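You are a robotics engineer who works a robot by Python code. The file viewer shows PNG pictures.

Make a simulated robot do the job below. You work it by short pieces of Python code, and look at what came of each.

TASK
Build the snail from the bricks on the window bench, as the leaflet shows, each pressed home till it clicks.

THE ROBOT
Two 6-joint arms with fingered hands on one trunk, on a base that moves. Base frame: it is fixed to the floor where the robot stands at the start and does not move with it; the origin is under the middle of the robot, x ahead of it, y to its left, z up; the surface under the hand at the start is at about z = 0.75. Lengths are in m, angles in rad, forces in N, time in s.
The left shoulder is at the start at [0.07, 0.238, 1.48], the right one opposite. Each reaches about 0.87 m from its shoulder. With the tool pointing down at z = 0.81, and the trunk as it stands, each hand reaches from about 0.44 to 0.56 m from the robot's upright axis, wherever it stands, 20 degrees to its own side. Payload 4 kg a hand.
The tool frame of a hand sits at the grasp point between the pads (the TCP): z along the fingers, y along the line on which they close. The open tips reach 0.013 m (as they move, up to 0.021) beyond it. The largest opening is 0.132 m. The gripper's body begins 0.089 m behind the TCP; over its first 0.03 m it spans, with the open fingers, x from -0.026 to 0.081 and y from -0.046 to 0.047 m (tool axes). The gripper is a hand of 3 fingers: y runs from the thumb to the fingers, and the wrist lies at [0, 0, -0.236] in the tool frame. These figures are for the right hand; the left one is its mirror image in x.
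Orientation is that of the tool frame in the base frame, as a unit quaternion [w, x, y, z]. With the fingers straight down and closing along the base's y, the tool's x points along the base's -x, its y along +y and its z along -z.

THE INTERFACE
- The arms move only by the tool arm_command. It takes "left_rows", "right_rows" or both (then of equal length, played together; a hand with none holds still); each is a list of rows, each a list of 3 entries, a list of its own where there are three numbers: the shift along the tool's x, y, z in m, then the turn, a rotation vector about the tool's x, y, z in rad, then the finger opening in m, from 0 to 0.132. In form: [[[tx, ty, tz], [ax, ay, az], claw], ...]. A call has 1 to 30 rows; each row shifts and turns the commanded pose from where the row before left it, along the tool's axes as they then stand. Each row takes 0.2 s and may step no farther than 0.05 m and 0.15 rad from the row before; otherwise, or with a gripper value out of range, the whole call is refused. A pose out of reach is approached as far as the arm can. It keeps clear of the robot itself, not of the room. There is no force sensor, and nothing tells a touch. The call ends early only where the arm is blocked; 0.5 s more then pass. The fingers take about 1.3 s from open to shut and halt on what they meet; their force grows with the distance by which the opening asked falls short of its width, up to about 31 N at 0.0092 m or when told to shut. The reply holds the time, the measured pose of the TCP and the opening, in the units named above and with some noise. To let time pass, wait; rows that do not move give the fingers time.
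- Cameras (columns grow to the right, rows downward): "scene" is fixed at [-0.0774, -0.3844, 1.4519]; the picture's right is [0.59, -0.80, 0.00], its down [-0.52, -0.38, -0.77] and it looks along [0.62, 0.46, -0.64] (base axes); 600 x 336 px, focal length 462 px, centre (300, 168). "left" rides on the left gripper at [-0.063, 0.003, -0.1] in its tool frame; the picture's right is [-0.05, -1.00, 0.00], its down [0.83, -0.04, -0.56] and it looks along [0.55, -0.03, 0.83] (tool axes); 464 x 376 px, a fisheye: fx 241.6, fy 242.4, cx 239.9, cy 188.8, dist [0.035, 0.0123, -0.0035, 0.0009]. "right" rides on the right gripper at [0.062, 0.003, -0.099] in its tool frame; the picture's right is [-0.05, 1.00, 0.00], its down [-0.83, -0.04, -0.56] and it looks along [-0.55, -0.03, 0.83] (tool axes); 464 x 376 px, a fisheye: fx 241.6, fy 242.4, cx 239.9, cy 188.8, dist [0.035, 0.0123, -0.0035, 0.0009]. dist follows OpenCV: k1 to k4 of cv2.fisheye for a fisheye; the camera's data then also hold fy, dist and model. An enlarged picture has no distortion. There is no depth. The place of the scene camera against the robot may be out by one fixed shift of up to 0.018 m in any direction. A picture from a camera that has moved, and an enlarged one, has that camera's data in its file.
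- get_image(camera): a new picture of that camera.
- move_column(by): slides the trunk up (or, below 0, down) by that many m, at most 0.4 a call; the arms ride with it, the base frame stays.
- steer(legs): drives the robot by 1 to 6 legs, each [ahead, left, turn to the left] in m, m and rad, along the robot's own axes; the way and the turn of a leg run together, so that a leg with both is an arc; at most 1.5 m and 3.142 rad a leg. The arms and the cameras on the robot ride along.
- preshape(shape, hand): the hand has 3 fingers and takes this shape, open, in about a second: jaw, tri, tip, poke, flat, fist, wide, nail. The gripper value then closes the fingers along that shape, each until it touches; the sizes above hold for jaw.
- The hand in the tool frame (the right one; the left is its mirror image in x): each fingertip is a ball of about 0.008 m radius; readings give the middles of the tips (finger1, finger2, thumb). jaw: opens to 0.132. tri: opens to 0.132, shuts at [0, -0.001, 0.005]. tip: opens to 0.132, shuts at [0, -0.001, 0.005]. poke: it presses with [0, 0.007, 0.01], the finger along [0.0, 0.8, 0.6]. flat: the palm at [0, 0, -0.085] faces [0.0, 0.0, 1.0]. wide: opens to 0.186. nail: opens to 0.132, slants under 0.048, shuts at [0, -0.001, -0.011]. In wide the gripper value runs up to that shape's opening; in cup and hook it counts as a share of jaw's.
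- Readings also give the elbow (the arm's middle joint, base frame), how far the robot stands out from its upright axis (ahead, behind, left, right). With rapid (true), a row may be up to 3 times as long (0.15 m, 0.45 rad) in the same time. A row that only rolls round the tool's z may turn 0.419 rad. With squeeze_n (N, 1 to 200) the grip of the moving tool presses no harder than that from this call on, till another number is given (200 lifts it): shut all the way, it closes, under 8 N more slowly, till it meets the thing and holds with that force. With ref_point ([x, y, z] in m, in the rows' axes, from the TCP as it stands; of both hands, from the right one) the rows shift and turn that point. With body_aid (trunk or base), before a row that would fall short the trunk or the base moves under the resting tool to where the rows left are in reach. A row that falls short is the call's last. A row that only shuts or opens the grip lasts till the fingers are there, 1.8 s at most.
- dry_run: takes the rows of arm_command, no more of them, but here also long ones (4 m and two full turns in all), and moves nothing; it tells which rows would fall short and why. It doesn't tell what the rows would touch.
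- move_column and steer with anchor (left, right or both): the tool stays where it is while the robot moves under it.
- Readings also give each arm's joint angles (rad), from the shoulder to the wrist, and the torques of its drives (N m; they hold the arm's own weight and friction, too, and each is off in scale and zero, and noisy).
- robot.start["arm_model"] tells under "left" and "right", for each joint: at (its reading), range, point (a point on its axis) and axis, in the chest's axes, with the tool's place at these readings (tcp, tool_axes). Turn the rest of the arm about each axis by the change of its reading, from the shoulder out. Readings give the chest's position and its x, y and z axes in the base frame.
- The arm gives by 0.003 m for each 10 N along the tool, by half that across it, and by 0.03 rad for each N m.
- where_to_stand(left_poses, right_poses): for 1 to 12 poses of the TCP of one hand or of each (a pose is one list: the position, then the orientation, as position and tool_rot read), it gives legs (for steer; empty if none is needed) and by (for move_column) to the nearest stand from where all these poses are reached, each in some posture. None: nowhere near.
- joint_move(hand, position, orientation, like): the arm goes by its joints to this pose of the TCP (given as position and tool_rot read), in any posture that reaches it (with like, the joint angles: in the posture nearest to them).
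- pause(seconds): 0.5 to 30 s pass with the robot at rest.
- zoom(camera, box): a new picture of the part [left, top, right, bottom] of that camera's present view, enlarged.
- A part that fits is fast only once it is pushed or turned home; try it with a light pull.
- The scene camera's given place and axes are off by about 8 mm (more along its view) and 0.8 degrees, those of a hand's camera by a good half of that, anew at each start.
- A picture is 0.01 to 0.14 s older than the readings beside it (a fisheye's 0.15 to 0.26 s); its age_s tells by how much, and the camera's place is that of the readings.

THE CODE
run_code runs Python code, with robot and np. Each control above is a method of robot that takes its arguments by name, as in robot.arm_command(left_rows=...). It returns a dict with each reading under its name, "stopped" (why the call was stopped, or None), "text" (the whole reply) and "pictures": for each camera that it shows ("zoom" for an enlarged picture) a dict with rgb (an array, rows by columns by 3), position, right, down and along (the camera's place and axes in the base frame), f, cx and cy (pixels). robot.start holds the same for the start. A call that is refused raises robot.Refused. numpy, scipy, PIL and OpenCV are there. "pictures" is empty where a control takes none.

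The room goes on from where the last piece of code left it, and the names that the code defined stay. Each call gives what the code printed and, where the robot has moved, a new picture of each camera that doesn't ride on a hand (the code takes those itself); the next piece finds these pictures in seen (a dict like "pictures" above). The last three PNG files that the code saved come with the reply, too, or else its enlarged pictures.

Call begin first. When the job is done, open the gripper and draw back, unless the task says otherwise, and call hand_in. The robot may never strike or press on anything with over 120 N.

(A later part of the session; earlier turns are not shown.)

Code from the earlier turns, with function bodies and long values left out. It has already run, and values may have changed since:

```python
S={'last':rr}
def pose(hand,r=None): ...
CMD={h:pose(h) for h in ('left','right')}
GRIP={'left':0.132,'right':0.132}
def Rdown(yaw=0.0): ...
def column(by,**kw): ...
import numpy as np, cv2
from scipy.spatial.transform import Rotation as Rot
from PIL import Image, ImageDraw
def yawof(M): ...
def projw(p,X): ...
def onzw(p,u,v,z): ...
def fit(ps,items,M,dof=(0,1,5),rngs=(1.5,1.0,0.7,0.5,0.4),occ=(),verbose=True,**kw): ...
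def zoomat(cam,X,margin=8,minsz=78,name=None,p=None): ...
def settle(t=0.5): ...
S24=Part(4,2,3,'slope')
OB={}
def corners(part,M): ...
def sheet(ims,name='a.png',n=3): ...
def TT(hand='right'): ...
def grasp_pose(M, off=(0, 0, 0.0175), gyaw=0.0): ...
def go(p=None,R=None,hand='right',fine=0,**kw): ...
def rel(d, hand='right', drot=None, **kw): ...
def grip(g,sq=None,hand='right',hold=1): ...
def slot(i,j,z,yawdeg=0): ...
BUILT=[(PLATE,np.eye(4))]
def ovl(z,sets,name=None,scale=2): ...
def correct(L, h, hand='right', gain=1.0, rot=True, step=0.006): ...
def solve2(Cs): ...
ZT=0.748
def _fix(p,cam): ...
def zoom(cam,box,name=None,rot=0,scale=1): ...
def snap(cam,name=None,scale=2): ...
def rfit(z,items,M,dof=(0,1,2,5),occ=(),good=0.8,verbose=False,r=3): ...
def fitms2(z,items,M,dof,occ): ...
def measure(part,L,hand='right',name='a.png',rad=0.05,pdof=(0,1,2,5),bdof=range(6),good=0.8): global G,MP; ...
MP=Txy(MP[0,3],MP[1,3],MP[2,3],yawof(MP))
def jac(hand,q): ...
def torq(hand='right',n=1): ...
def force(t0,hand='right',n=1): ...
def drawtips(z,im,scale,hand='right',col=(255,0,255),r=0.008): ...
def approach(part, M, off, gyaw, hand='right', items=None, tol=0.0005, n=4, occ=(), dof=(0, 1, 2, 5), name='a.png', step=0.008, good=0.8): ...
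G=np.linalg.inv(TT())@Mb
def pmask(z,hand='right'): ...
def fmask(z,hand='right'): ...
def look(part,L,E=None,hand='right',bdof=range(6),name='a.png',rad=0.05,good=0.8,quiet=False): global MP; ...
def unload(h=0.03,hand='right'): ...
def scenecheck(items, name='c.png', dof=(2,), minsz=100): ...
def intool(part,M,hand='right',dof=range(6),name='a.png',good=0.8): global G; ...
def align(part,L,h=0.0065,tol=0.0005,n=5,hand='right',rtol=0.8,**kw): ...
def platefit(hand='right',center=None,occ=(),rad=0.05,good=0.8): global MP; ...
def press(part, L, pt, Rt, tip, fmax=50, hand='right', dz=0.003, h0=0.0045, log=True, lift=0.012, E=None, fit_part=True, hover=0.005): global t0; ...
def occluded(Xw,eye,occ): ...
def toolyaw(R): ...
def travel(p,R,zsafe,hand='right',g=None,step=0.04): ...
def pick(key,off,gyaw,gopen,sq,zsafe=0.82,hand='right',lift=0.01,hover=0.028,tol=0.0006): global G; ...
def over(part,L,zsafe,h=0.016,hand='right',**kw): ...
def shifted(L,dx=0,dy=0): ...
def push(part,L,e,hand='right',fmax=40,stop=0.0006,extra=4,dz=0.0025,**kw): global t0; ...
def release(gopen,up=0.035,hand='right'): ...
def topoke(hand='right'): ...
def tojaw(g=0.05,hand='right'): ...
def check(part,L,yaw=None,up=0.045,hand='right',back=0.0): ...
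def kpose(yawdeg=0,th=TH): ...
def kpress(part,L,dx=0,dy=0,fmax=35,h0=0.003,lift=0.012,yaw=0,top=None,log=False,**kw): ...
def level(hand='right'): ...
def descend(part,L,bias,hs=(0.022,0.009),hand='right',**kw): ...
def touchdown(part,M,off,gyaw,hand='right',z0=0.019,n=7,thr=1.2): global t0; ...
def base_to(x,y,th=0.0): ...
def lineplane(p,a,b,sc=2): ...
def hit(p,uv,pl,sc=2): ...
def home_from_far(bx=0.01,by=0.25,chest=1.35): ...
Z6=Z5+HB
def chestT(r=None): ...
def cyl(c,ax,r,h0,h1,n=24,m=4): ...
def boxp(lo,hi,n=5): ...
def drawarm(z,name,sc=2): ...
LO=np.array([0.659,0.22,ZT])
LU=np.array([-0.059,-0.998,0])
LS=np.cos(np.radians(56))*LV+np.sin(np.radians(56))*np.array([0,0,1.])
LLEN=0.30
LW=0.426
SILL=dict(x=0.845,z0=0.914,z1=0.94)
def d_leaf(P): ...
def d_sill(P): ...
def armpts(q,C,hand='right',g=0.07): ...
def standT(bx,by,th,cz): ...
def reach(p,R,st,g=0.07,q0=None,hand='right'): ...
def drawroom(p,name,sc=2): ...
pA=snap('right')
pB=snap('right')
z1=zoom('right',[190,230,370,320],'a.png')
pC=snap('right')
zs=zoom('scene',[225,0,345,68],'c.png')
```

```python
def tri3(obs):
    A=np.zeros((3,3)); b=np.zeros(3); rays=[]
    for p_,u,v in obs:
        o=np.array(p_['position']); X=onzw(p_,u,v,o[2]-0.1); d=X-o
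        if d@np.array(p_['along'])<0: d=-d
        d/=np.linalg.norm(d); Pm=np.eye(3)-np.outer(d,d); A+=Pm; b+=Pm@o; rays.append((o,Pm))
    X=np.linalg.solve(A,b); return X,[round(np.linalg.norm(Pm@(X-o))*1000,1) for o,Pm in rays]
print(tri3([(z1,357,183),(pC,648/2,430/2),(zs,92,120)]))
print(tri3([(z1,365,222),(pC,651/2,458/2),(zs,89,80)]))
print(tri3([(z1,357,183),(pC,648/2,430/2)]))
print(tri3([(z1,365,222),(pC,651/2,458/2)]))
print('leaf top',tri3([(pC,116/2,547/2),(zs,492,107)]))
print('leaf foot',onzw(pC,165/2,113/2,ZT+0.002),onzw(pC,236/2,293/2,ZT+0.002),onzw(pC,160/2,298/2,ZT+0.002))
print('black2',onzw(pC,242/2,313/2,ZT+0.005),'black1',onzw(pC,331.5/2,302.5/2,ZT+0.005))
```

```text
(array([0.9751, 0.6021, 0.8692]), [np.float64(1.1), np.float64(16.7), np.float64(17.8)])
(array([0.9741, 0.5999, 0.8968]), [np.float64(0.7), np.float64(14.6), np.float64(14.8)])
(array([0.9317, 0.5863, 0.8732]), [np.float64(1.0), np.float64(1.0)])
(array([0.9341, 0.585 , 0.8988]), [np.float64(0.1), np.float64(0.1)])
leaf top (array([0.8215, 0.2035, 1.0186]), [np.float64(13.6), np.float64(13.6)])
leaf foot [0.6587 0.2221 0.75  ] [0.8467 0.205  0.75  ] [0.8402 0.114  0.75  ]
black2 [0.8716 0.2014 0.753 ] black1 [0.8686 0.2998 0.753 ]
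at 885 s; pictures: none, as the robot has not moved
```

```python
SILL.update(x=0.910,z0=0.868,z1=0.902)
LO=np.array([0.6587,0.2221,ZT]); 
# leaflet top corner: ray from pC cut with the plane of its left edge
o=np.array(pC['position']); d=onzw(pC,116/2,547/2,o[2]-0.01)-o
for lu in ([-0.059,-0.998,0],[-0.09,-0.996,0]):
    lu=np.array(lu); X=o+d*((LO-o)@lu)/(d@lu); print(X)
top=np.array([0.823,0.208,1.02]); LS=(top-LO); LLEN=np.linalg.norm(LS); LS/=LLEN; LU=np.array([-0.075,-0.997,0]); LU-=LS*(LU@LS); LU/=np.linalg.norm(LU)
drawroom(pC,'a.png'); drawroom(pB,'b.png'); drawroom(snap('scene'),'c.png')
st=(0.068,0.521,0.349,1.2)
for key,gy in [('uslopeA',-90),('uslopeA',90),('pslopeB',-90),('pslopeB',90),('or23',-90),('or23',0),('or23',180)]:
    gp,gR=grasp_pose(OB[key][1],(0,-0.0018,0.017),np.radians(gy))
    for cz in (1.12,1.17,1.22):
        q,er,a,b,c=reach(gp,gR,st[:3]+(cz,)); print(key,gy,cz,np.round(q,2),'err %.1f'%(er*1000),a,b,c)
```

```text
[0.779  0.215  1.0319]
[0.7827 0.2109 1.0314]
uslopeA -90 1.12 [ 0.77  0.47  0.    1.06  0.34 -1.87  0.72] err 0.0 ('palm', 14) ('fing', 64) ('fing', 37)
uslopeA -90 1.17 [ 0.73  0.44  0.    0.96  0.33 -1.74  0.7 ] err 0.0 ('palm', 14) ('fing', 64) ('fing', 37)
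uslopeA -90 1.22 [ 0.73  0.41  0.    0.82  0.3  -1.59  0.67] err 0.0 ('palm', 14) ('fing', 64) ('fing', 37)
uslopeA 90 1.12 [ 0.77  0.47  0.    1.06  0.34 -1.87 -2.42] err 0.0 ('cam', 1) ('fing', 64) ('fing', 37)
uslopeA 90 1.17 [ 0.73  0.44  0.    0.96  0.33 -1.74 -2.44] err 0.0 ('cam', 1) ('fing', 64) ('fing', 37)
uslopeA 90 1.22 [ 0.73  0.41  0.    0.82  0.3  -1.59 -2.47] err 0.0 ('cam', 1) ('fing', 64) ('fing', 37)
pslopeB -90 1.12 [ 1.1   0.25  0.    0.53  0.11 -1.64  0.7 ] err 0.0 ('palm', 123) ('fing', 24) ('fing', 37)
pslopeB -90 1.17 [ 1.2   0.23  0.    0.19  0.08 -1.39  0.68] err 1.5 ('palm', 122) ('fing', 24) ('fing', 37)
pslopeB -90 1.22 [ 1.12  0.23  0.    0.19  0.1  -1.28  0.68] err 11.6 ('palm', 117) ('fing', 31) ('fing', 37)
pslopeB 90 1.12 [ 1.1   0.25  0.    0.52  0.11 -1.64 -2.44] err 0.0 ('cam', 100) ('fing', 24) ('fing', 37)
pslopeB 90 1.17 [ 1.2   0.23  0.    0.19  0.08 -1.39 -2.46] err 1.5 ('cam', 100) ('fing', 24) ('fing', 37)
pslopeB 90 1.22 [ 1.12  0.23  0.    0.19  0.1  -1.28 -2.46] err 11.6 ('cam', 94) ('fing', 31) ('fing', 37)
or23 -90 1.12 [ 1.26  0.44  0.    0.19  0.13 -1.42 -1.62] err 15.3 ('wrist', 2) ('palm', 7) ('fing', 37)
or23 -90 1.17 [ 1.18  0.44  0.    0.19  0.16 -1.32 -1.62] err 22.7 ('wrist', 4) ('palm', 15) ('fing', 39)
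or23 -90 1.22 [ 1.09  0.43  0.    0.19  0.19 -1.2  -1.62] err 32.7 ('wrist', 3) ('palm', 25) ('fing', 41)
or23 0 1.12 [ 1.32  0.46  0.    0.08  0.14 -1.36  3.  ] err 20.8 ('wrist', 3) ('fing', 8) ('fing', 34)
or23 0 1.17 [ 1.22  0.45  0.    0.09  0.19 -1.27  3.  ] err 26.7 ('wrist', 4) ('fing', 5) ('fing', 35)
or23 0 1.22 [ 1.13  0.44  0.    0.11  0.23 -1.16  3.  ] err 35.7 ('wrist', 2) ('fing', 12) ('fing', 36)
or23 180 1.12 [ 1.26  0.44  0.    0.19  0.13 -1.42 -0.05] err 15.3 ('wrist', 2) ('fing', 8) ('fing', 35)
or23 180 1.17 [ 1.18  0.44  0.    0.19  0.16 -1.32 -0.05] err 22.6 ('wrist', 4) ('fing', 5) ('fing', 35)
or23 180 1.22 [ 1.09  0.43  0.    0.19  0.19 -1.2  -0.05] err 32.7 ('wrist', 3) ('fing', 12) ('fing', 36)
at 885 s; pictures: a.png, b.png, c.png
```

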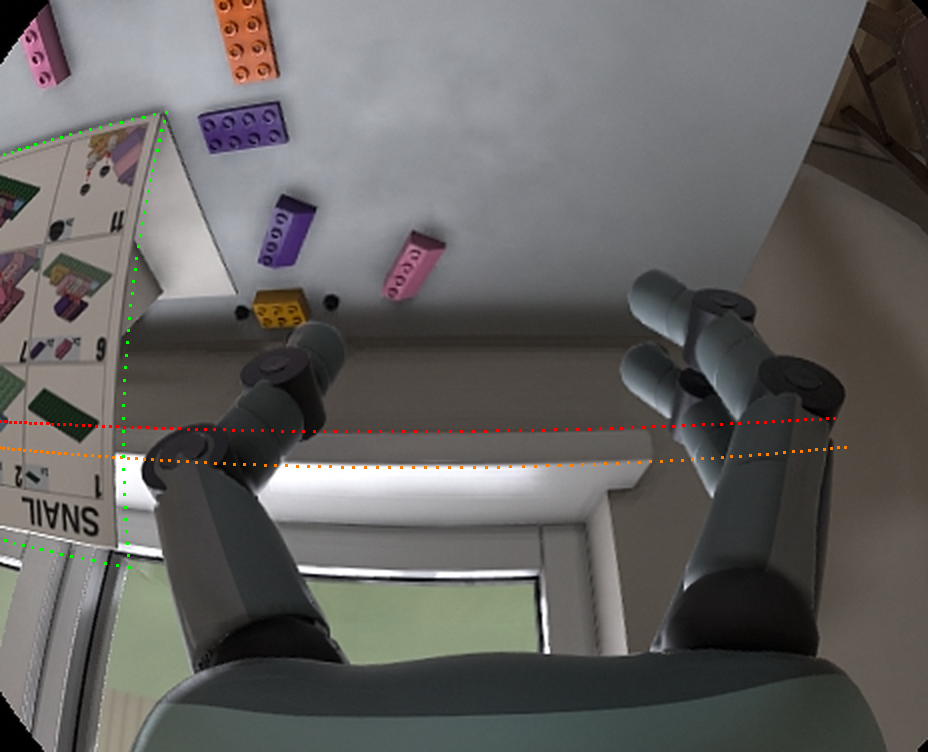

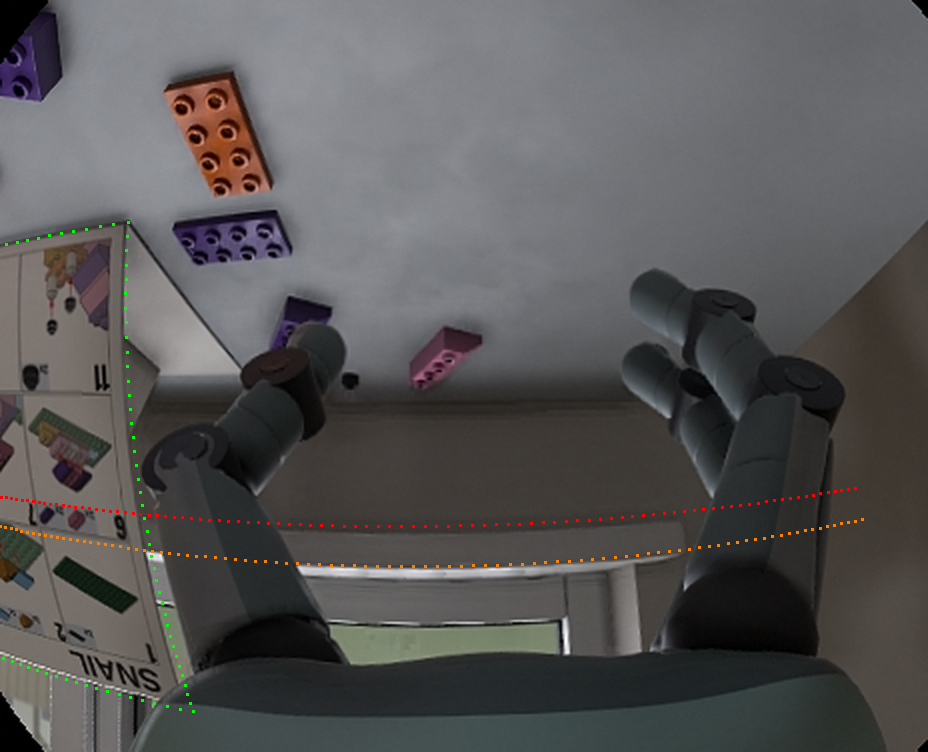

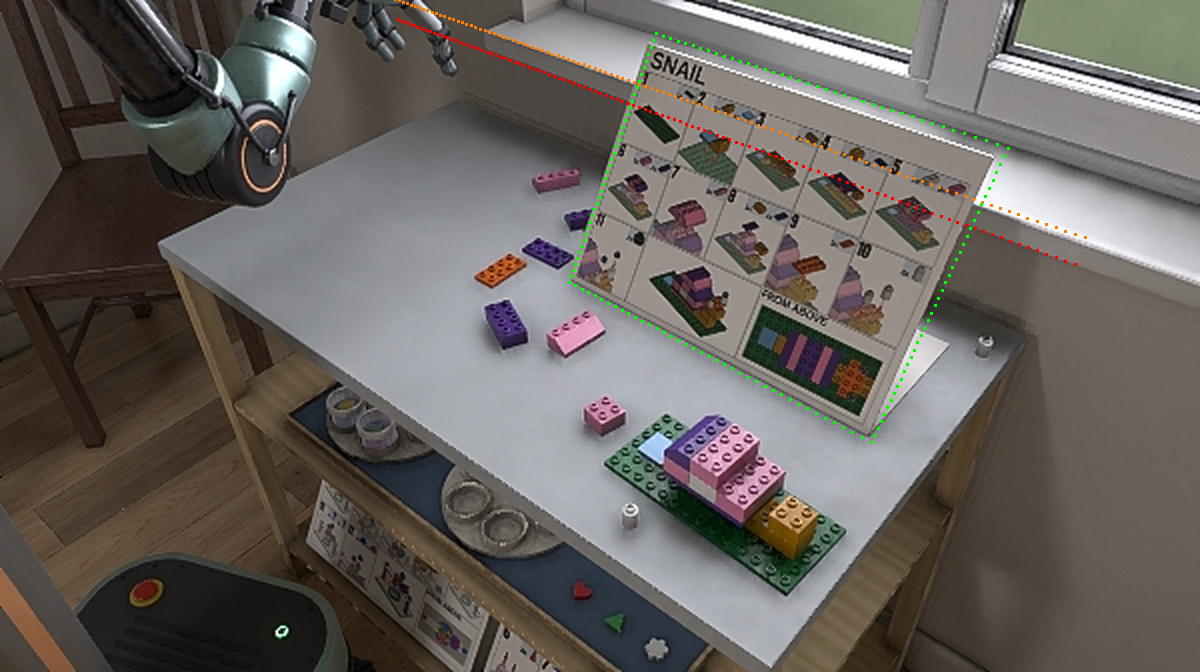

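```python
from scipy.spatial.transform import Slerp
def curst():
    b=S['last']['robot x, y, heading']; return (b[0],b[1],b[2],S['last']['chest position'][2])
def pathcheck(p,R,st=None,start=None,n=8,g=None,verbose=True):
    st=st or curst(); p0,R0=start or CMD['right']; q=np.array(S['last']['right_joint angles']); g=GRIP['right'] if g is None else g
    sl=Slerp([0,1],Rot.from_matrix([R0,R])); worst=dict(err=0,leaf=('',999),sill=('',999),table=('',999))
    for t in np.linspace(0,1,n+1)[1:]:
        q,er,a,b,c=reach(p0+(np.array(p)-p0)*t,sl(t).as_matrix(),st,g=g,q0=q)
        worst['err']=max(worst['err'],round(er*1000,1))
        for k,v in (('leaf',a),('sill',b),('table',c)):
            if v[1]<worst[k][1]: worst[k]=v
    if verbose: print('path',worst,'q',np.round(q,2))
    return worst
def sgo(p,R=None,mind=10,**kw):
    CMD['right']=pose('right'); R=CMD['right'][1] if R is None else R; p=CMD['right'][0] if p is None else np.array(p,float)
    w=pathcheck(p,R)
    if w['err']>0.5 or min(w['leaf'][1],w['sill'][1])<mind: raise RuntimeError('path refused')
    S['bad']=False; go(p,R,verbose=False,**kw); settle()
    if S['bad']: raise RuntimeError('short')
sgo([0.70,0.40,0.93],Rdown(np.radians(-40))@Rot.from_euler('y',np.radians(-10)).as_matrix())
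column(1.23-S['last']['chest position'][2])
gp,gR=grasp_pose(OB['uslopeA'][1],(0,-0.0018,0.017),np.radians(-90))
sgo([0.75,0.36,0.815],gR,g=0.074)
sgo(gp+[0,0.012,0.035],gR)
p=snap('right'); drawroom(p,'b.png')
z=fmask(zoomat('right',corners(*OB['uslopeA']),margin=14,p=p),'right'); M=rfit(z,S24,OB['uslopeA'][1],r=5); ovl(z,[(S24,M)],'a.png'); print(M[:3,3],np.degrees(yawof(M)),fit.q['inl'])
zs=zoom('scene',[225,0,385,130]); drawarm(zs,'c.png')
```

```text
path {'err': 0, 'leaf': ('fing', 155), 'sill': ('fing', 168), 'table': ('fing', 198)} q [ 0.44  0.15  0.    1.53 -0.02 -1.88 -0.59]
chest [0.0713, 0.5222, 1.2281] stopped None R [0.6978, 0.4011, 0.8179] L [0.3187, 0.8888, 1.2836]
path {'err': 0, 'leaf': ('palm', 95), 'sill': ('fing', 92), 'table': ('fing', 84)} q [ 0.65  0.3   0.    1.15  0.25 -1.82  0.82]
path {'err': 0, 'leaf': ('palm', 26), 'sill': ('fing', 62), 'table': ('fing', 72)} q [ 0.73  0.41  0.    0.91  0.3  -1.68  0.7 ]
[0.7824 0.285  0.7474] -34.67840091153466 0.9310344827586207
at 894 s; pictures: scene, b.png, a.png, c.png
```

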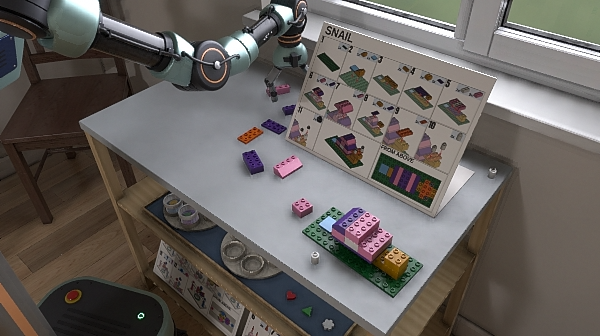

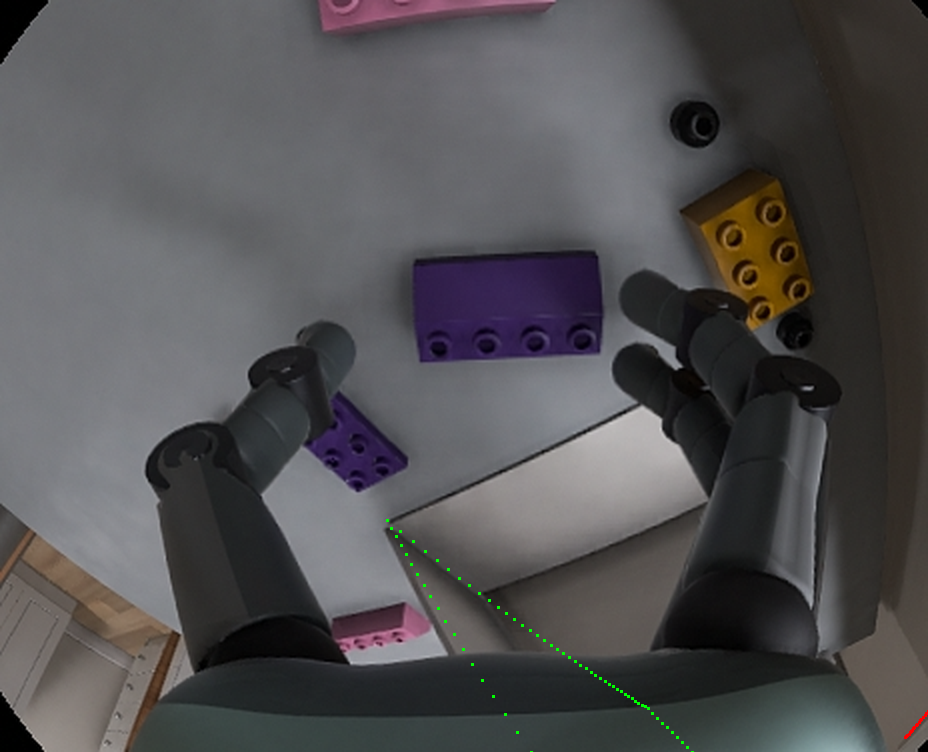

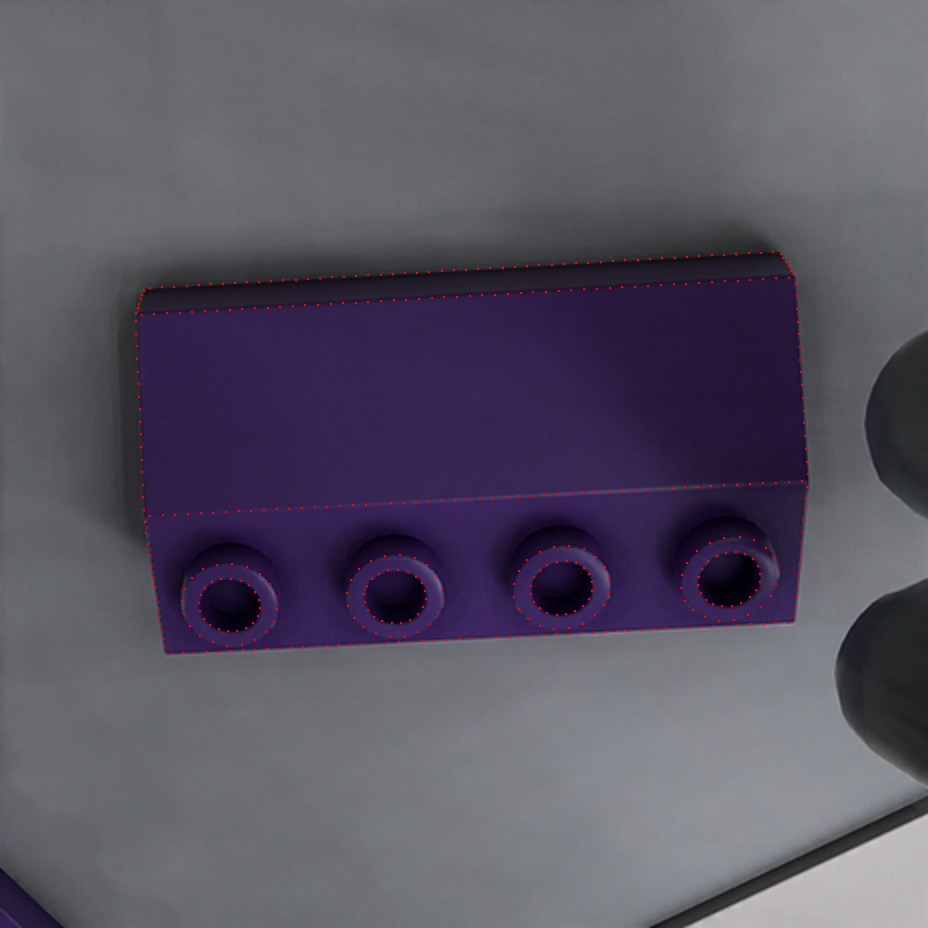

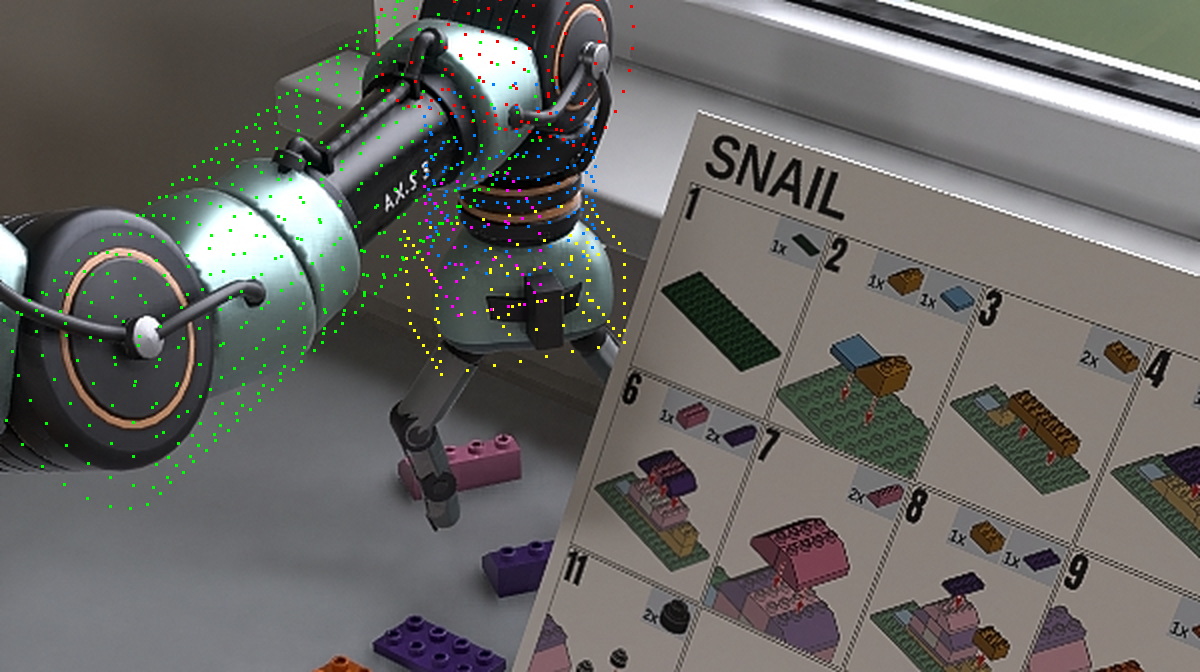

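```python
OB['uslopeA']=[S24,M]; part=S24; off=np.array([0,-0.0018,0.017]); gy=np.radians(-90)
gp,gR=grasp_pose(M,off,gy); pathcheck(gp,gR)
M=approach(part,M,off+[0,0,0.022],gy,n=1,tol=0.001)
M=approach(part,M,off,gy,n=3,tol=0.0006)
grip(0.0,31); settle(); M=intool(part,M)
rel([0,0,0.01],step=0.005); settle(); M=intool(part,TT('right')@G)
sgo([0.76,0.33,0.815],step=0.012)
sgo([0.68,0.39,0.86],step=0.02)
M=intool(part,TT('right')@G)
```

```text
path {'err': 0, 'leaf': ('palm', 15), 'sill': ('fing', 60), 'table': ('fing', 36)} q [ 0.75  0.41  0.    0.76  0.29 -1.55  0.66]
  to go [  2.3 -10.7 -13.3] [-0.  -0.2  0. ] inl 0.95/290
  to go [-0.6  0.8 -0.5] [0.5 0.1 0. ] inl 0.97/290
  to go [ -0.6   0.8 -22.3] [0.5 0.1 0. ] inl 0.97/290
  to go [-0.1 -0.8 -0.3] [-0.3  0.1  0. ] inl 0.98/290
  to go [-0.5 -0.3 -0.1] [-0.3  0.1  0. ] inl 0.96/290
grip 0.0571 [[12.3, 36.7, 5.4], [-12.3, 36.9, 4.5], [0.6, -36.9, 3.7]]
in tool [ 1.4  0.6 16.4] tilt [0.1 0.3] yaw 90.0 world [782.1 285.5 748. ] inl 0.96/250
in tool [ 1.4  0.6 16.3] tilt [0.1 0.4] yaw 90.0 world [783.6 285.3 759. ] inl 0.96/251
path {'err': 0, 'leaf': ('palm', 21), 'sill': ('cam', 68), 'table': ('fing', 52)} q [ 0.67  0.36  0.    1.09  0.29 -1.79  0.78]
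path {'err': np.float64(13.8), 'leaf': ('palm', 75), 'sill': ('cam', 103), 'table': ('fing', 91)} q [ 0.45  0.29  0.    1.6   0.31 -2.01  0.97]
Traceback (most recent call last):
  File "code117", line 8, in <module>
    sgo([0.68,0.39,0.86],step=0.02)
    ~~~^^^^^^^^^^^^^^^^^^^^^^^^^^^^
  File "code116", line 17, in sgo
    if w['err']>0.5 or min(w['leaf'][1],w['sill'][1])<mind: raise RuntimeError('path refused')
                                                            ^^^^^^^^^^^^^^^^^^^^^^^^^^^^^^^^^^
RuntimeError: path refused
at 904 s; pictures: scene, a.png
```

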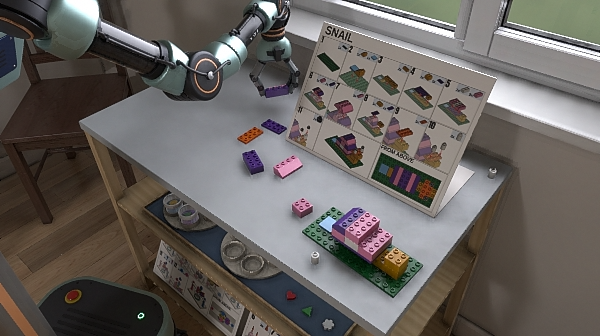

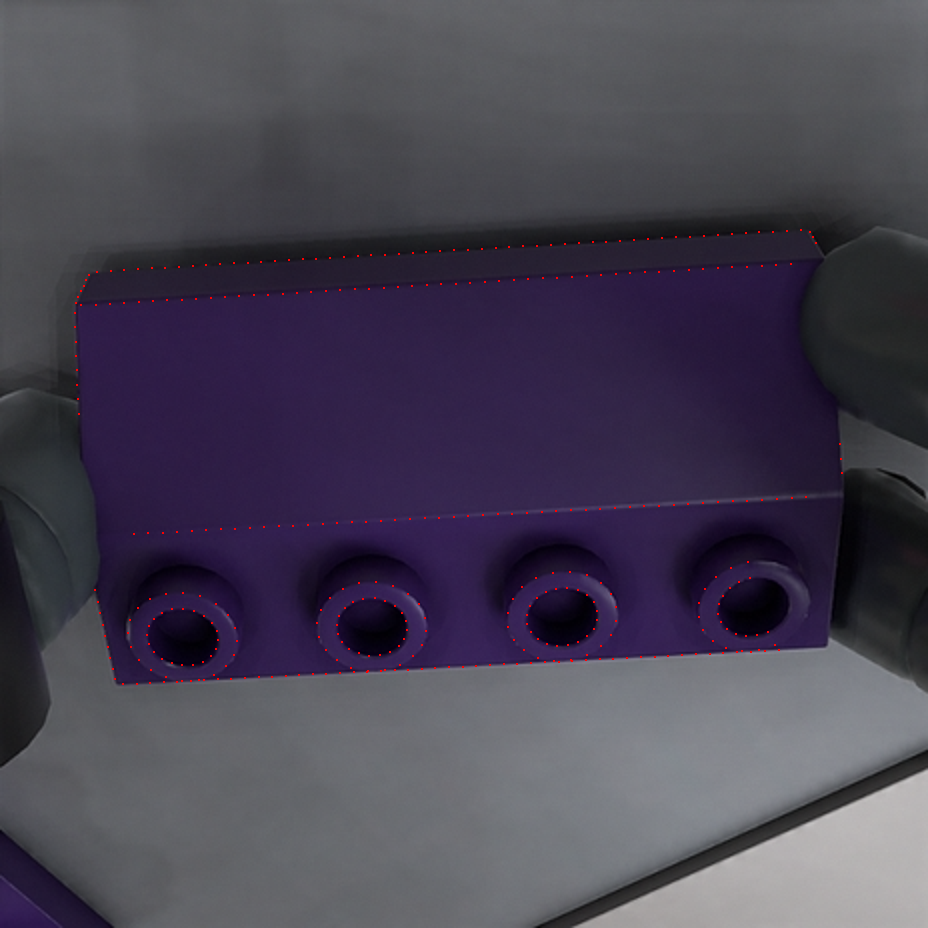

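```python
sgo([0.72,0.38,0.815],step=0.02)
column(1.37-S['last']['chest position'][2])
sgo([0.60,0.42,0.90],Rdown(np.radians(-20)))
L=slot(8.5,2.5,Z6,-90); W=MP@L@np.linalg.inv(G); print(toolyaw(W[:3,:3]),W[:3,3])
for st in [(0.01,0.2,0,1.37),(0.0,0.15,0.15,1.37),(0.0,0.1,0.2,1.37),(0.0,0.12,0.1,1.37),(0.0,0.15,0.0,1.37)]:
    print(st,reach(W[:3,3],W[:3,:3],st,q0=[0.2,0.3,0,1.6,0.3,-1.8,-2.6]))
```

```text
path {'err': 0, 'leaf': ('palm', 72), 'sill': ('cam', 98), 'table': ('fing', 86)} q [ 0.56  0.27  0.    1.31  0.24 -1.88  0.88]
chest [0.0719, 0.5222, 1.3671] stopped None R [0.7196, 0.3795, 0.9568] L [0.3198, 0.888, 1.4237]
path {'err': 0, 'leaf': ('fing', 143), 'sill': ('fing', 174), 'table': ('fing', 172)} q [ 0.19  0.12  0.    1.71  0.12 -1.91 -0.86]
82.65225888719345 [ 0.4647 -0.1459  0.8158]
(0.01, 0.2, 0, 1.37) (array([ 0.1259,  0.2775,  0.    ,  1.4822,  0.2717, -1.6136, -3.002 ]), np.float64(0.0076585038779875695), ('fing', 132), ('fing', 352), ('fing', 89))
(0.0, 0.15, 0.15, 1.37) (array([ 0.0089,  0.3594,  0.    ,  1.5908,  0.3596, -1.6091, -2.8564]), np.float64(2.7436219566208096e-08), ('fing', 130), ('fing', 351), ('fing', 87))
(0.0, 0.1, 0.2, 1.37) (array([-0.0209,  0.2879,  0.    ,  1.6504,  0.2889, -1.6368, -2.7908]), np.float64(1.9201317446802828e-07), ('fing', 130), ('fing', 351), ('fing', 87))
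(0.0, 0.12, 0.1, 1.37) (array([ 0.0722,  0.2001,  0.    ,  1.5658,  0.1996, -1.6489, -2.9145]), np.float64(2.9908594809569255e-09), ('fing', 130), ('fing', 351), ('fing', 87))
(0.0, 0.15, 0.0, 1.37) (array([ 0.1597,  0.1433,  0.    ,  1.4709,  0.1402, -1.6391, -3.002 ]), np.float64(0.005270304636090079), ('fing', 131), ('fing', 351), ('fing', 88))
at 912 s; pictures: scene
```

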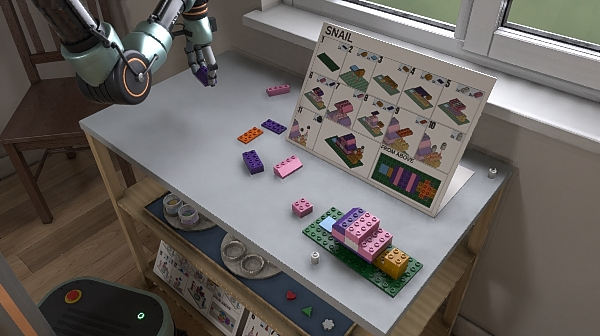

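```python
base_to(0.0,0.45,0.15)
base_to(0.0,0.15,0.15)
sgo(None,Rdown(np.radians(50)))
M=intool(part,TT('right')@G)
e,rv=over(part,shifted(L,1.5),0.885,h=0.03)
print(S['last']['right_joint angles'])
```

```text
base [0.0007, 0.4489, 0.15] stopped None R [0.5035, 0.2461, 0.9005] L [0.3194, 0.7613, 1.4231] out [0.527, 0.255, 0.398, 0.339]
base [0.0015, 0.1521, 0.155] stopped None R [0.5014, -0.0536, 0.8992] L [0.3171, 0.46, 1.4247] out [0.527, 0.263, 0.397, 0.34]
path {'err': 0, 'leaf': ('fing', 163), 'sill': ('fing', 338), 'table': ('fing', 171)} q [ 0.18  0.13  0.    1.72  0.13 -1.9  -2.27]
in tool [ 1.3  0.3 16.3] tilt [0.1 0.3] yaw 90.0 world [500.8 -54.2 882.8] inl 0.98/253
tool yaw 82.7 [ 0.4642 -0.1474  0.8158]
err [-0.79 -1.16 32.24] rot [-0.75 -0.25  0.1 ] | inl 0.96/507 0.87/1112 | plate [ 466.7 -116.8  748.8] -97.4 | G [ 1.4  0.3 16.3]
[-0.002, 0.421, 0.0, 1.702, 0.419, -1.702, -2.806]
at 923 s; pictures: scene, a.png
```

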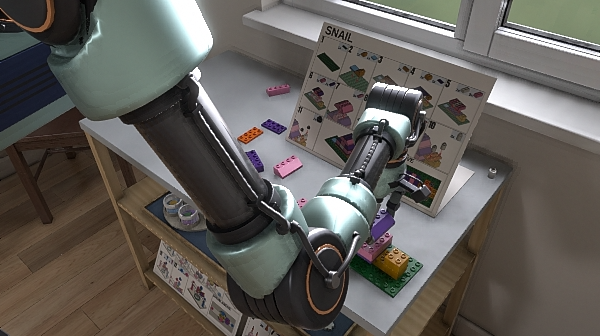

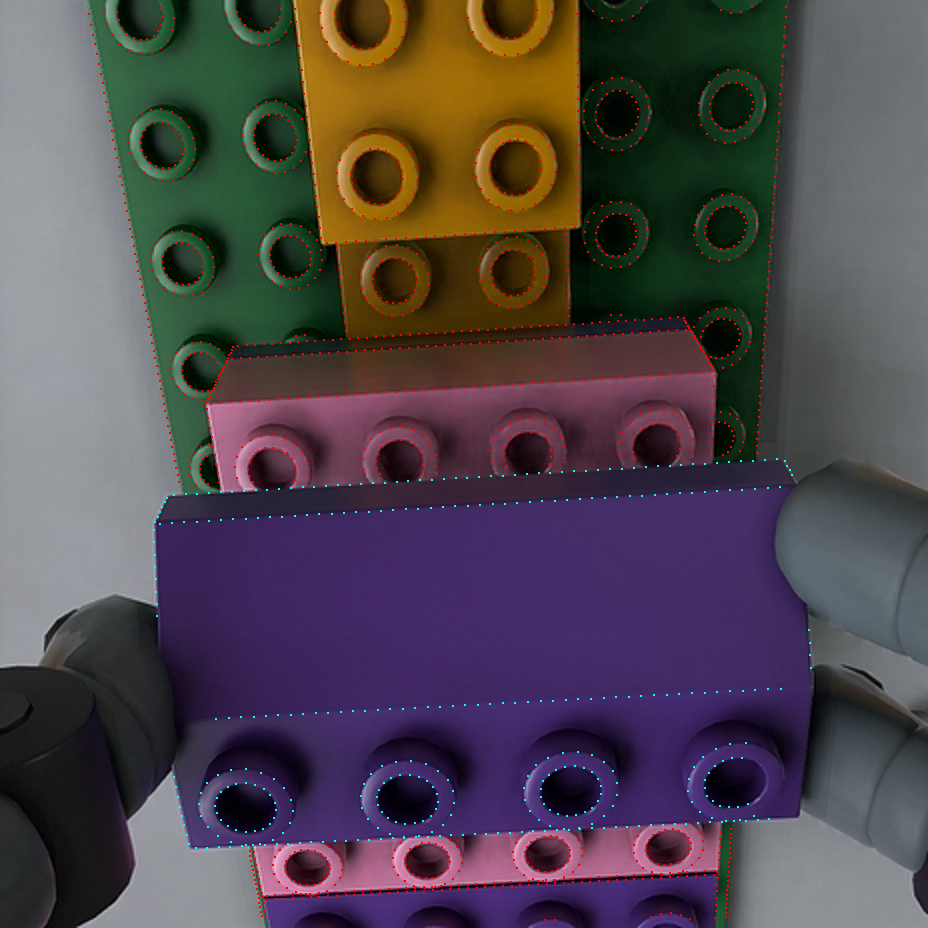

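```python
e,rv=descend(part,L,(1.5,0),hs=(0.022,0.014,0.009))
e,rv=push(part,L,e,fmax=32,stop=0.0008,extra=6,dz=0.003)
```

```text
err [-0.02  0.47 22.19] rot [0.3  0.14 0.07] | inl 0.95/506 0.91/1057 | plate [ 468.1 -116.   748. ] -97.47 | G [ 1.4  0.3 16.3]
err [-0.15 -0.32 13.34] rot [-0.26  0.47  0.1 ] | inl 0.95/506 0.91/1059 | plate [ 468.3 -116.4  747.8] -97.48 | G [ 1.4  0.3 16.3]
err [0.28 0.57 8.89] rot [ 0.04 -0.29  0.07] | inl 0.95/506 0.92/1072 | plate [ 468.3 -117.4  748.9] -97.46 | G [ 1.4  0.3 16.3]
err [0.39 0.23 6.4 ] rot [-0.03 -0.29  0.13] | inl 0.96/506 0.91/1090 | plate [ 467.4 -116.4  749.1] -97.46 | G [ 1.4  0.3 16.3]
err [0.45 0.26 4.25] rot [-0.1  -0.23  0.16] | inl 0.94/505 0.91/1149 | plate [ 467.9 -116.8  747. ] -97.46 | G [ 1.4  0.4 16.2]
     F [-0.5 -0.  -0.3]
err [ 0.14 -0.18  3.61] rot [-0.07 -0.43  0.22] | inl 0.92/507 0.91/1067 | plate [ 467.6 -116.8  747.7] -97.34 | G [ 1.5  0.3 16.1]
     F [ 0.2 -0.3  2.2]
err [ 0.16 -0.19  3.49] rot [-0.28 -0.42  0.21] | inl 0.92/506 0.88/1104 | plate [ 467.5 -116.7  747.7] -97.43 | G [ 1.5  0.3 16. ]
     F [ 0.1 -0.8  3. ]
err [ 0.16 -0.18  3.4 ] rot [-0.3  -0.48  0.17] | inl 0.91/507 0.89/1081 | plate [ 467.6 -116.7  747.6] -97.43 | G [ 1.5  0.3 15.8]
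     F [-0.6 -1.1  5.9]
err [ 0.22 -0.18  3.18] rot [-0.19 -0.5   0.21] | inl 0.91/501 0.90/1119 | plate [ 468.9 -116.7  747.2] -97.4 | G [ 1.5  0.2 15.5]
     F [-0.9  0.7 11.9]
err [ 0.22 -0.17  2.89] rot [-0.07 -0.99  0.23] | inl 0.90/499 0.90/1068 | plate [ 467.8 -116.2  749. ] -97.4 | G [ 1.7  0.1 15.3]
     F [-0.9 -1.  16. ]
err [ 0.08 -0.16  0.07] rot [-0.41 -0.07  0.21] | inl 0.95/501 0.91/1182 | plate [ 467.9 -116.6  747.4] -97.4 | G [ 1.4  0.1 15.2]
     F [-0.7 -1.6 16.2]
err [ 0.06 -0.15 -0.04] rot [-0.48 -0.12  0.25] | inl 0.95/504 0.92/1113 | plate [ 467.9 -116.7  747.4] -97.45 | G [ 1.4  0.1 15.1]
     F [-0.7 -1.  21.4]
err [ 0.06 -0.13 -0.03] rot [-0.41 -0.13  0.2 ] | inl 0.96/503 0.92/1109 | plate [ 467.4 -116.9  747.7] -97.35 | G [ 1.4  0.5 14.7]
     F [-1.8 -0.2 27.7]
     unloaded F [ 0.2  0.4 -0.3]
at 939 s; pictures: scene, a.png
```

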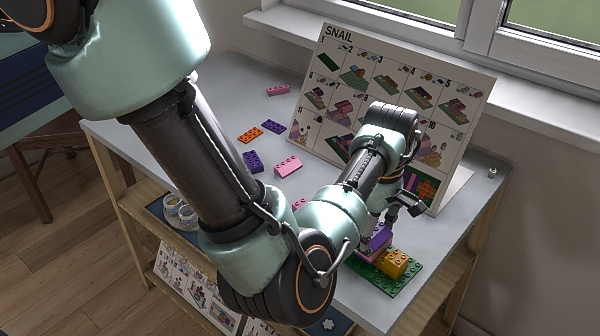

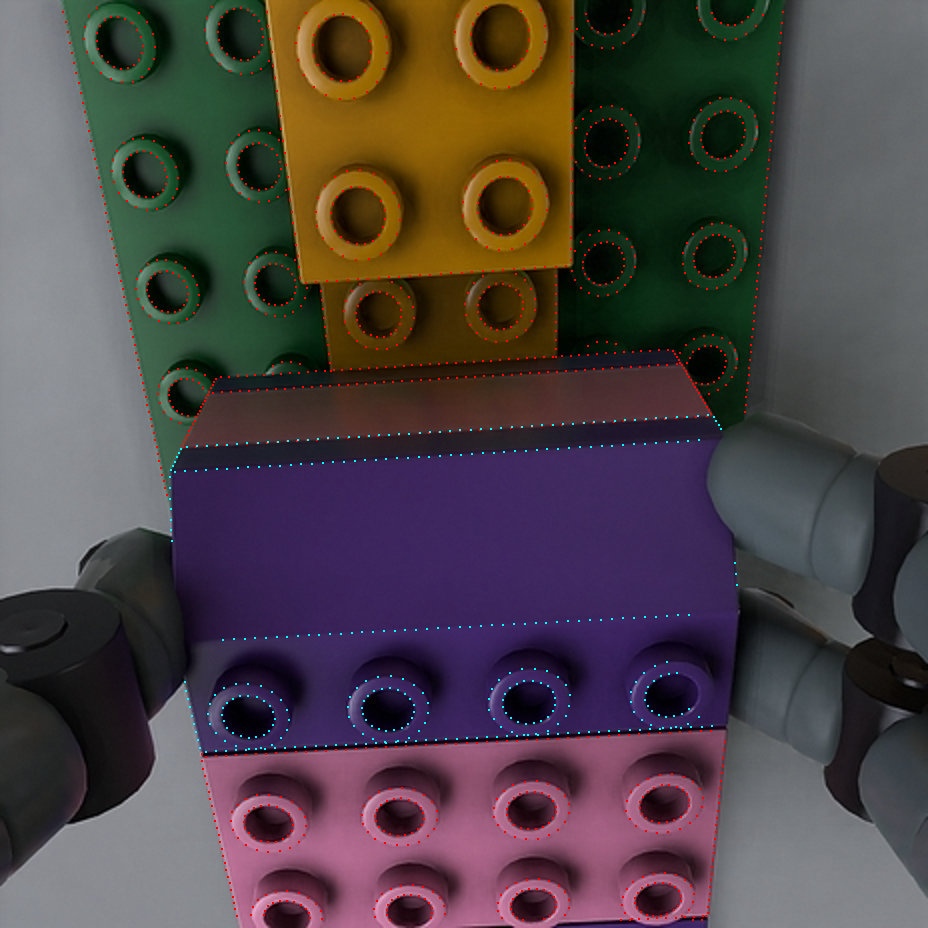

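```python
release(0.08,up=0.04)
e,rv=check(part,L,yaw=180-8)
sgo([0.50,-0.05,0.90],Rdown(np.radians(-10)))
base_to(0.03,0.40,0.1)
z=scenecheck([(part,L)],dof=(2,3,4))
```

```text
grip 0.0778 [[11.1, 47.3, 5.1], [-11.9, 48.0, 4.5], [0.2, -48.1, 4.4]]
look [ 0.    0.   -0.07] rot [ 0.04 -0.37 -0.  ] | inl 0.90/580 0.89/1222 | plate [ 466.7 -116.6  747.6] -97.47
path {'err': 0, 'leaf': ('fing', 150), 'sill': ('fing', 342), 'table': ('fing', 139)} q [ 0.18  0.12  0.    1.73  0.12 -1.91 -1.22]
base [0.03, 0.3925, 0.099] stopped None R [0.5197, 0.1613, 0.9026] L [0.3663, 0.686, 1.4252] out [0.509, 0.267, 0.398, 0.351]
scene plate [ 467.5 -115.9  747.6] inl 0.65
   scene: height 0.02 tilt [-0.28  0.36  0.  ] inl 0.63/314
at 950 s; pictures: scene, a.png, c.png
```

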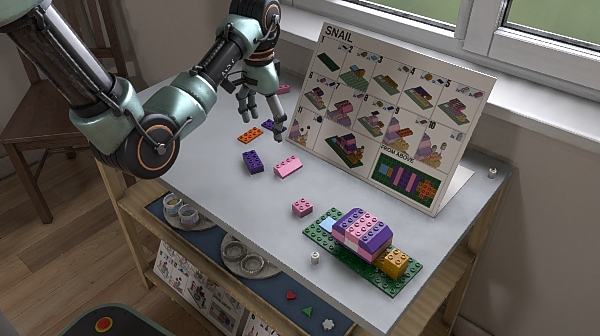

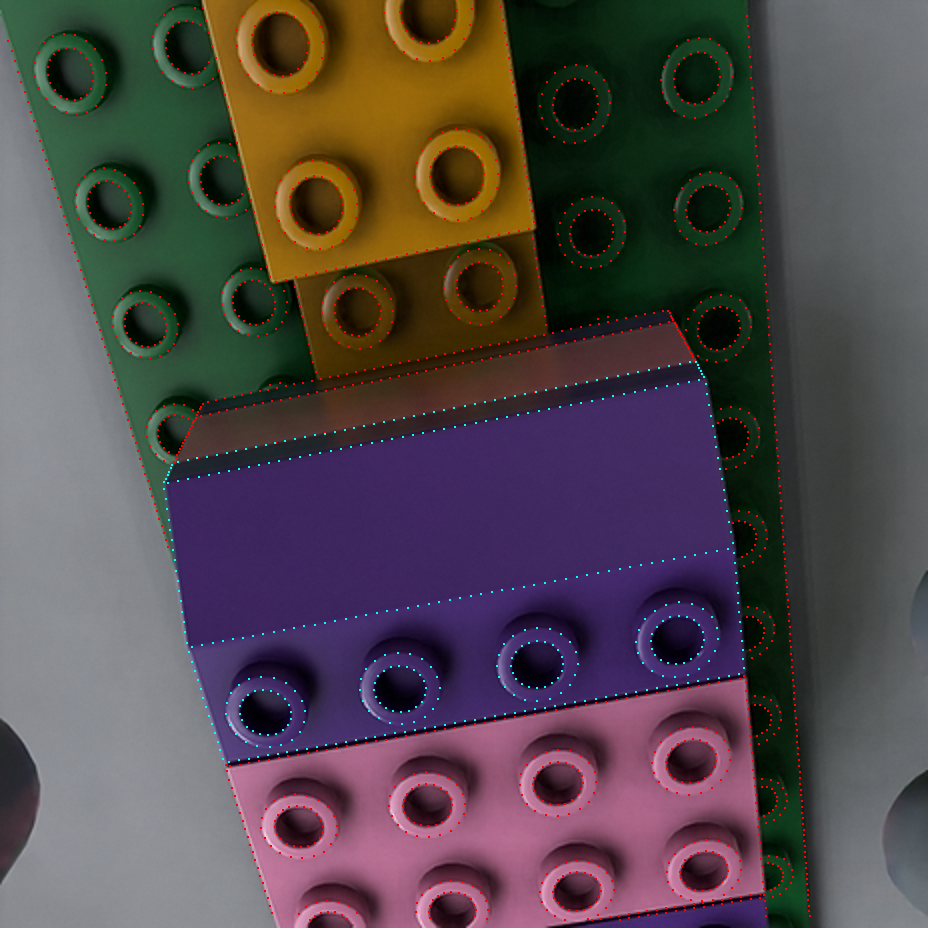

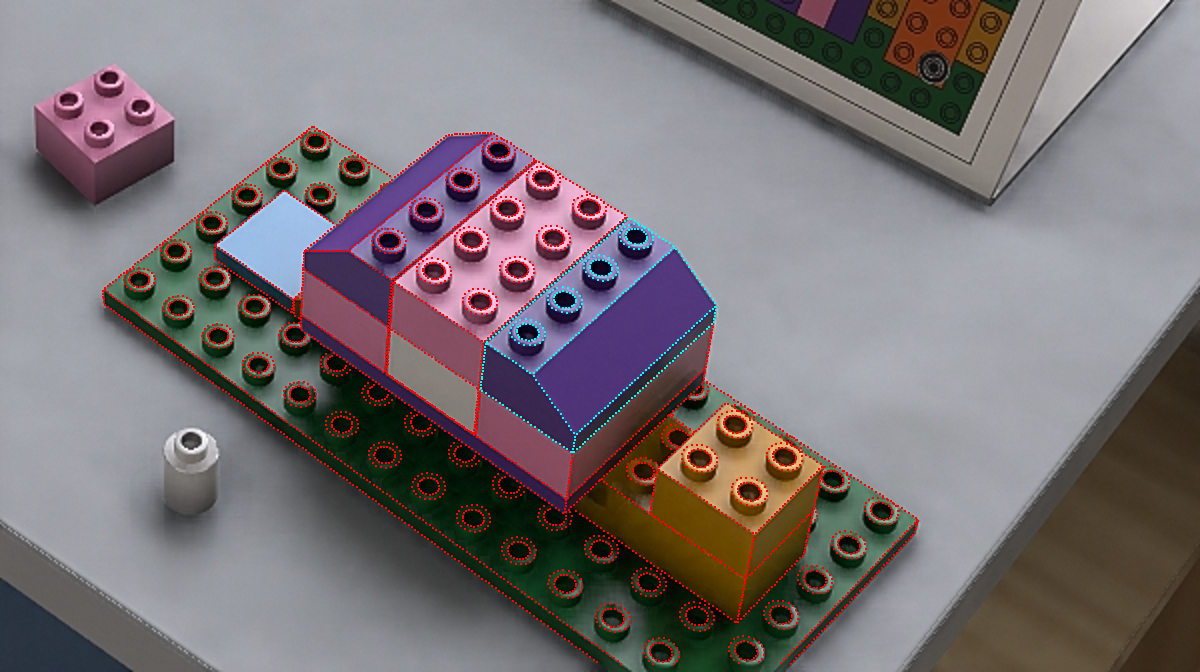

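```python
BUILT.append((part,L))
column(1.33-S['last']['chest position'][2])
gp,gR=grasp_pose(OB['pslopeA'][1],(0,-0.0018,0.017),np.radians(90))
sgo(gp+[0,0,0.06],gR,g=0.074); pathcheck(gp,gR)
part=pick('pslopeA',(0,-0.0018,0.017),90,0.074,31,zsafe=0.80)
p=snap('right','b.png')
```

```text
chest [0.0319, 0.3921, 1.3308] stopped None R [0.5196, 0.1623, 0.8642] L [0.3644, 0.6847, 1.3875]
path {'err': 0, 'leaf': ('fing', 59), 'sill': ('fing', 257), 'table': ('fing', 97)} q [ 0.33  0.14  0.    1.4   0.14 -1.73  0.25]
path {'err': 0, 'leaf': ('fing', 30), 'sill': ('fing', 260), 'table': ('fing', 37)} q [ 0.33  0.12  0.    1.21  0.12 -1.54  0.23]
grasp [0.5711 0.1463 0.765 ] tool yaw -99.9
grip 0.0735 [[12.0, 44.7, 5.1], [-12.7, 44.8, 4.5], [0.1, -46.3, 3.7]]
  to go [ 2.   1.6 -4.8] [-0.1 -0.1  0. ] inl 0.97/302
  to go [-0.6 -0.   0.2] [0.4 0.2 0. ] inl 0.97/302
  to go [ -0.6  -0.  -21.9] [0.4 0.2 0. ] inl 0.98/302
  to go [ 1.4  0.9 -0.4] [ 0.1 -0.2  0.1] inl 0.98/302
  to go [ 0.2 -0.6 -0.4] [-0.3  0.2 -0.5] inl 0.98/302
grip 0.0574 [[11.8, 37.3, 4.9], [-11.5, 37.5, 5.0], [0.5, -37.3, 3.5]]
in tool [-2.2  0.8 16.8] tilt [-0.1  0.5] yaw -89.5 world [573.6 144.7 749. ] inl 0.98/253
in tool [-2.3  0.7 16.9] tilt [-0.1  0.6] yaw -89.4 world [573.1 145.2 757.1] inl 0.97/254
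at 964 s; pictures: scene, a.png, b.png
```

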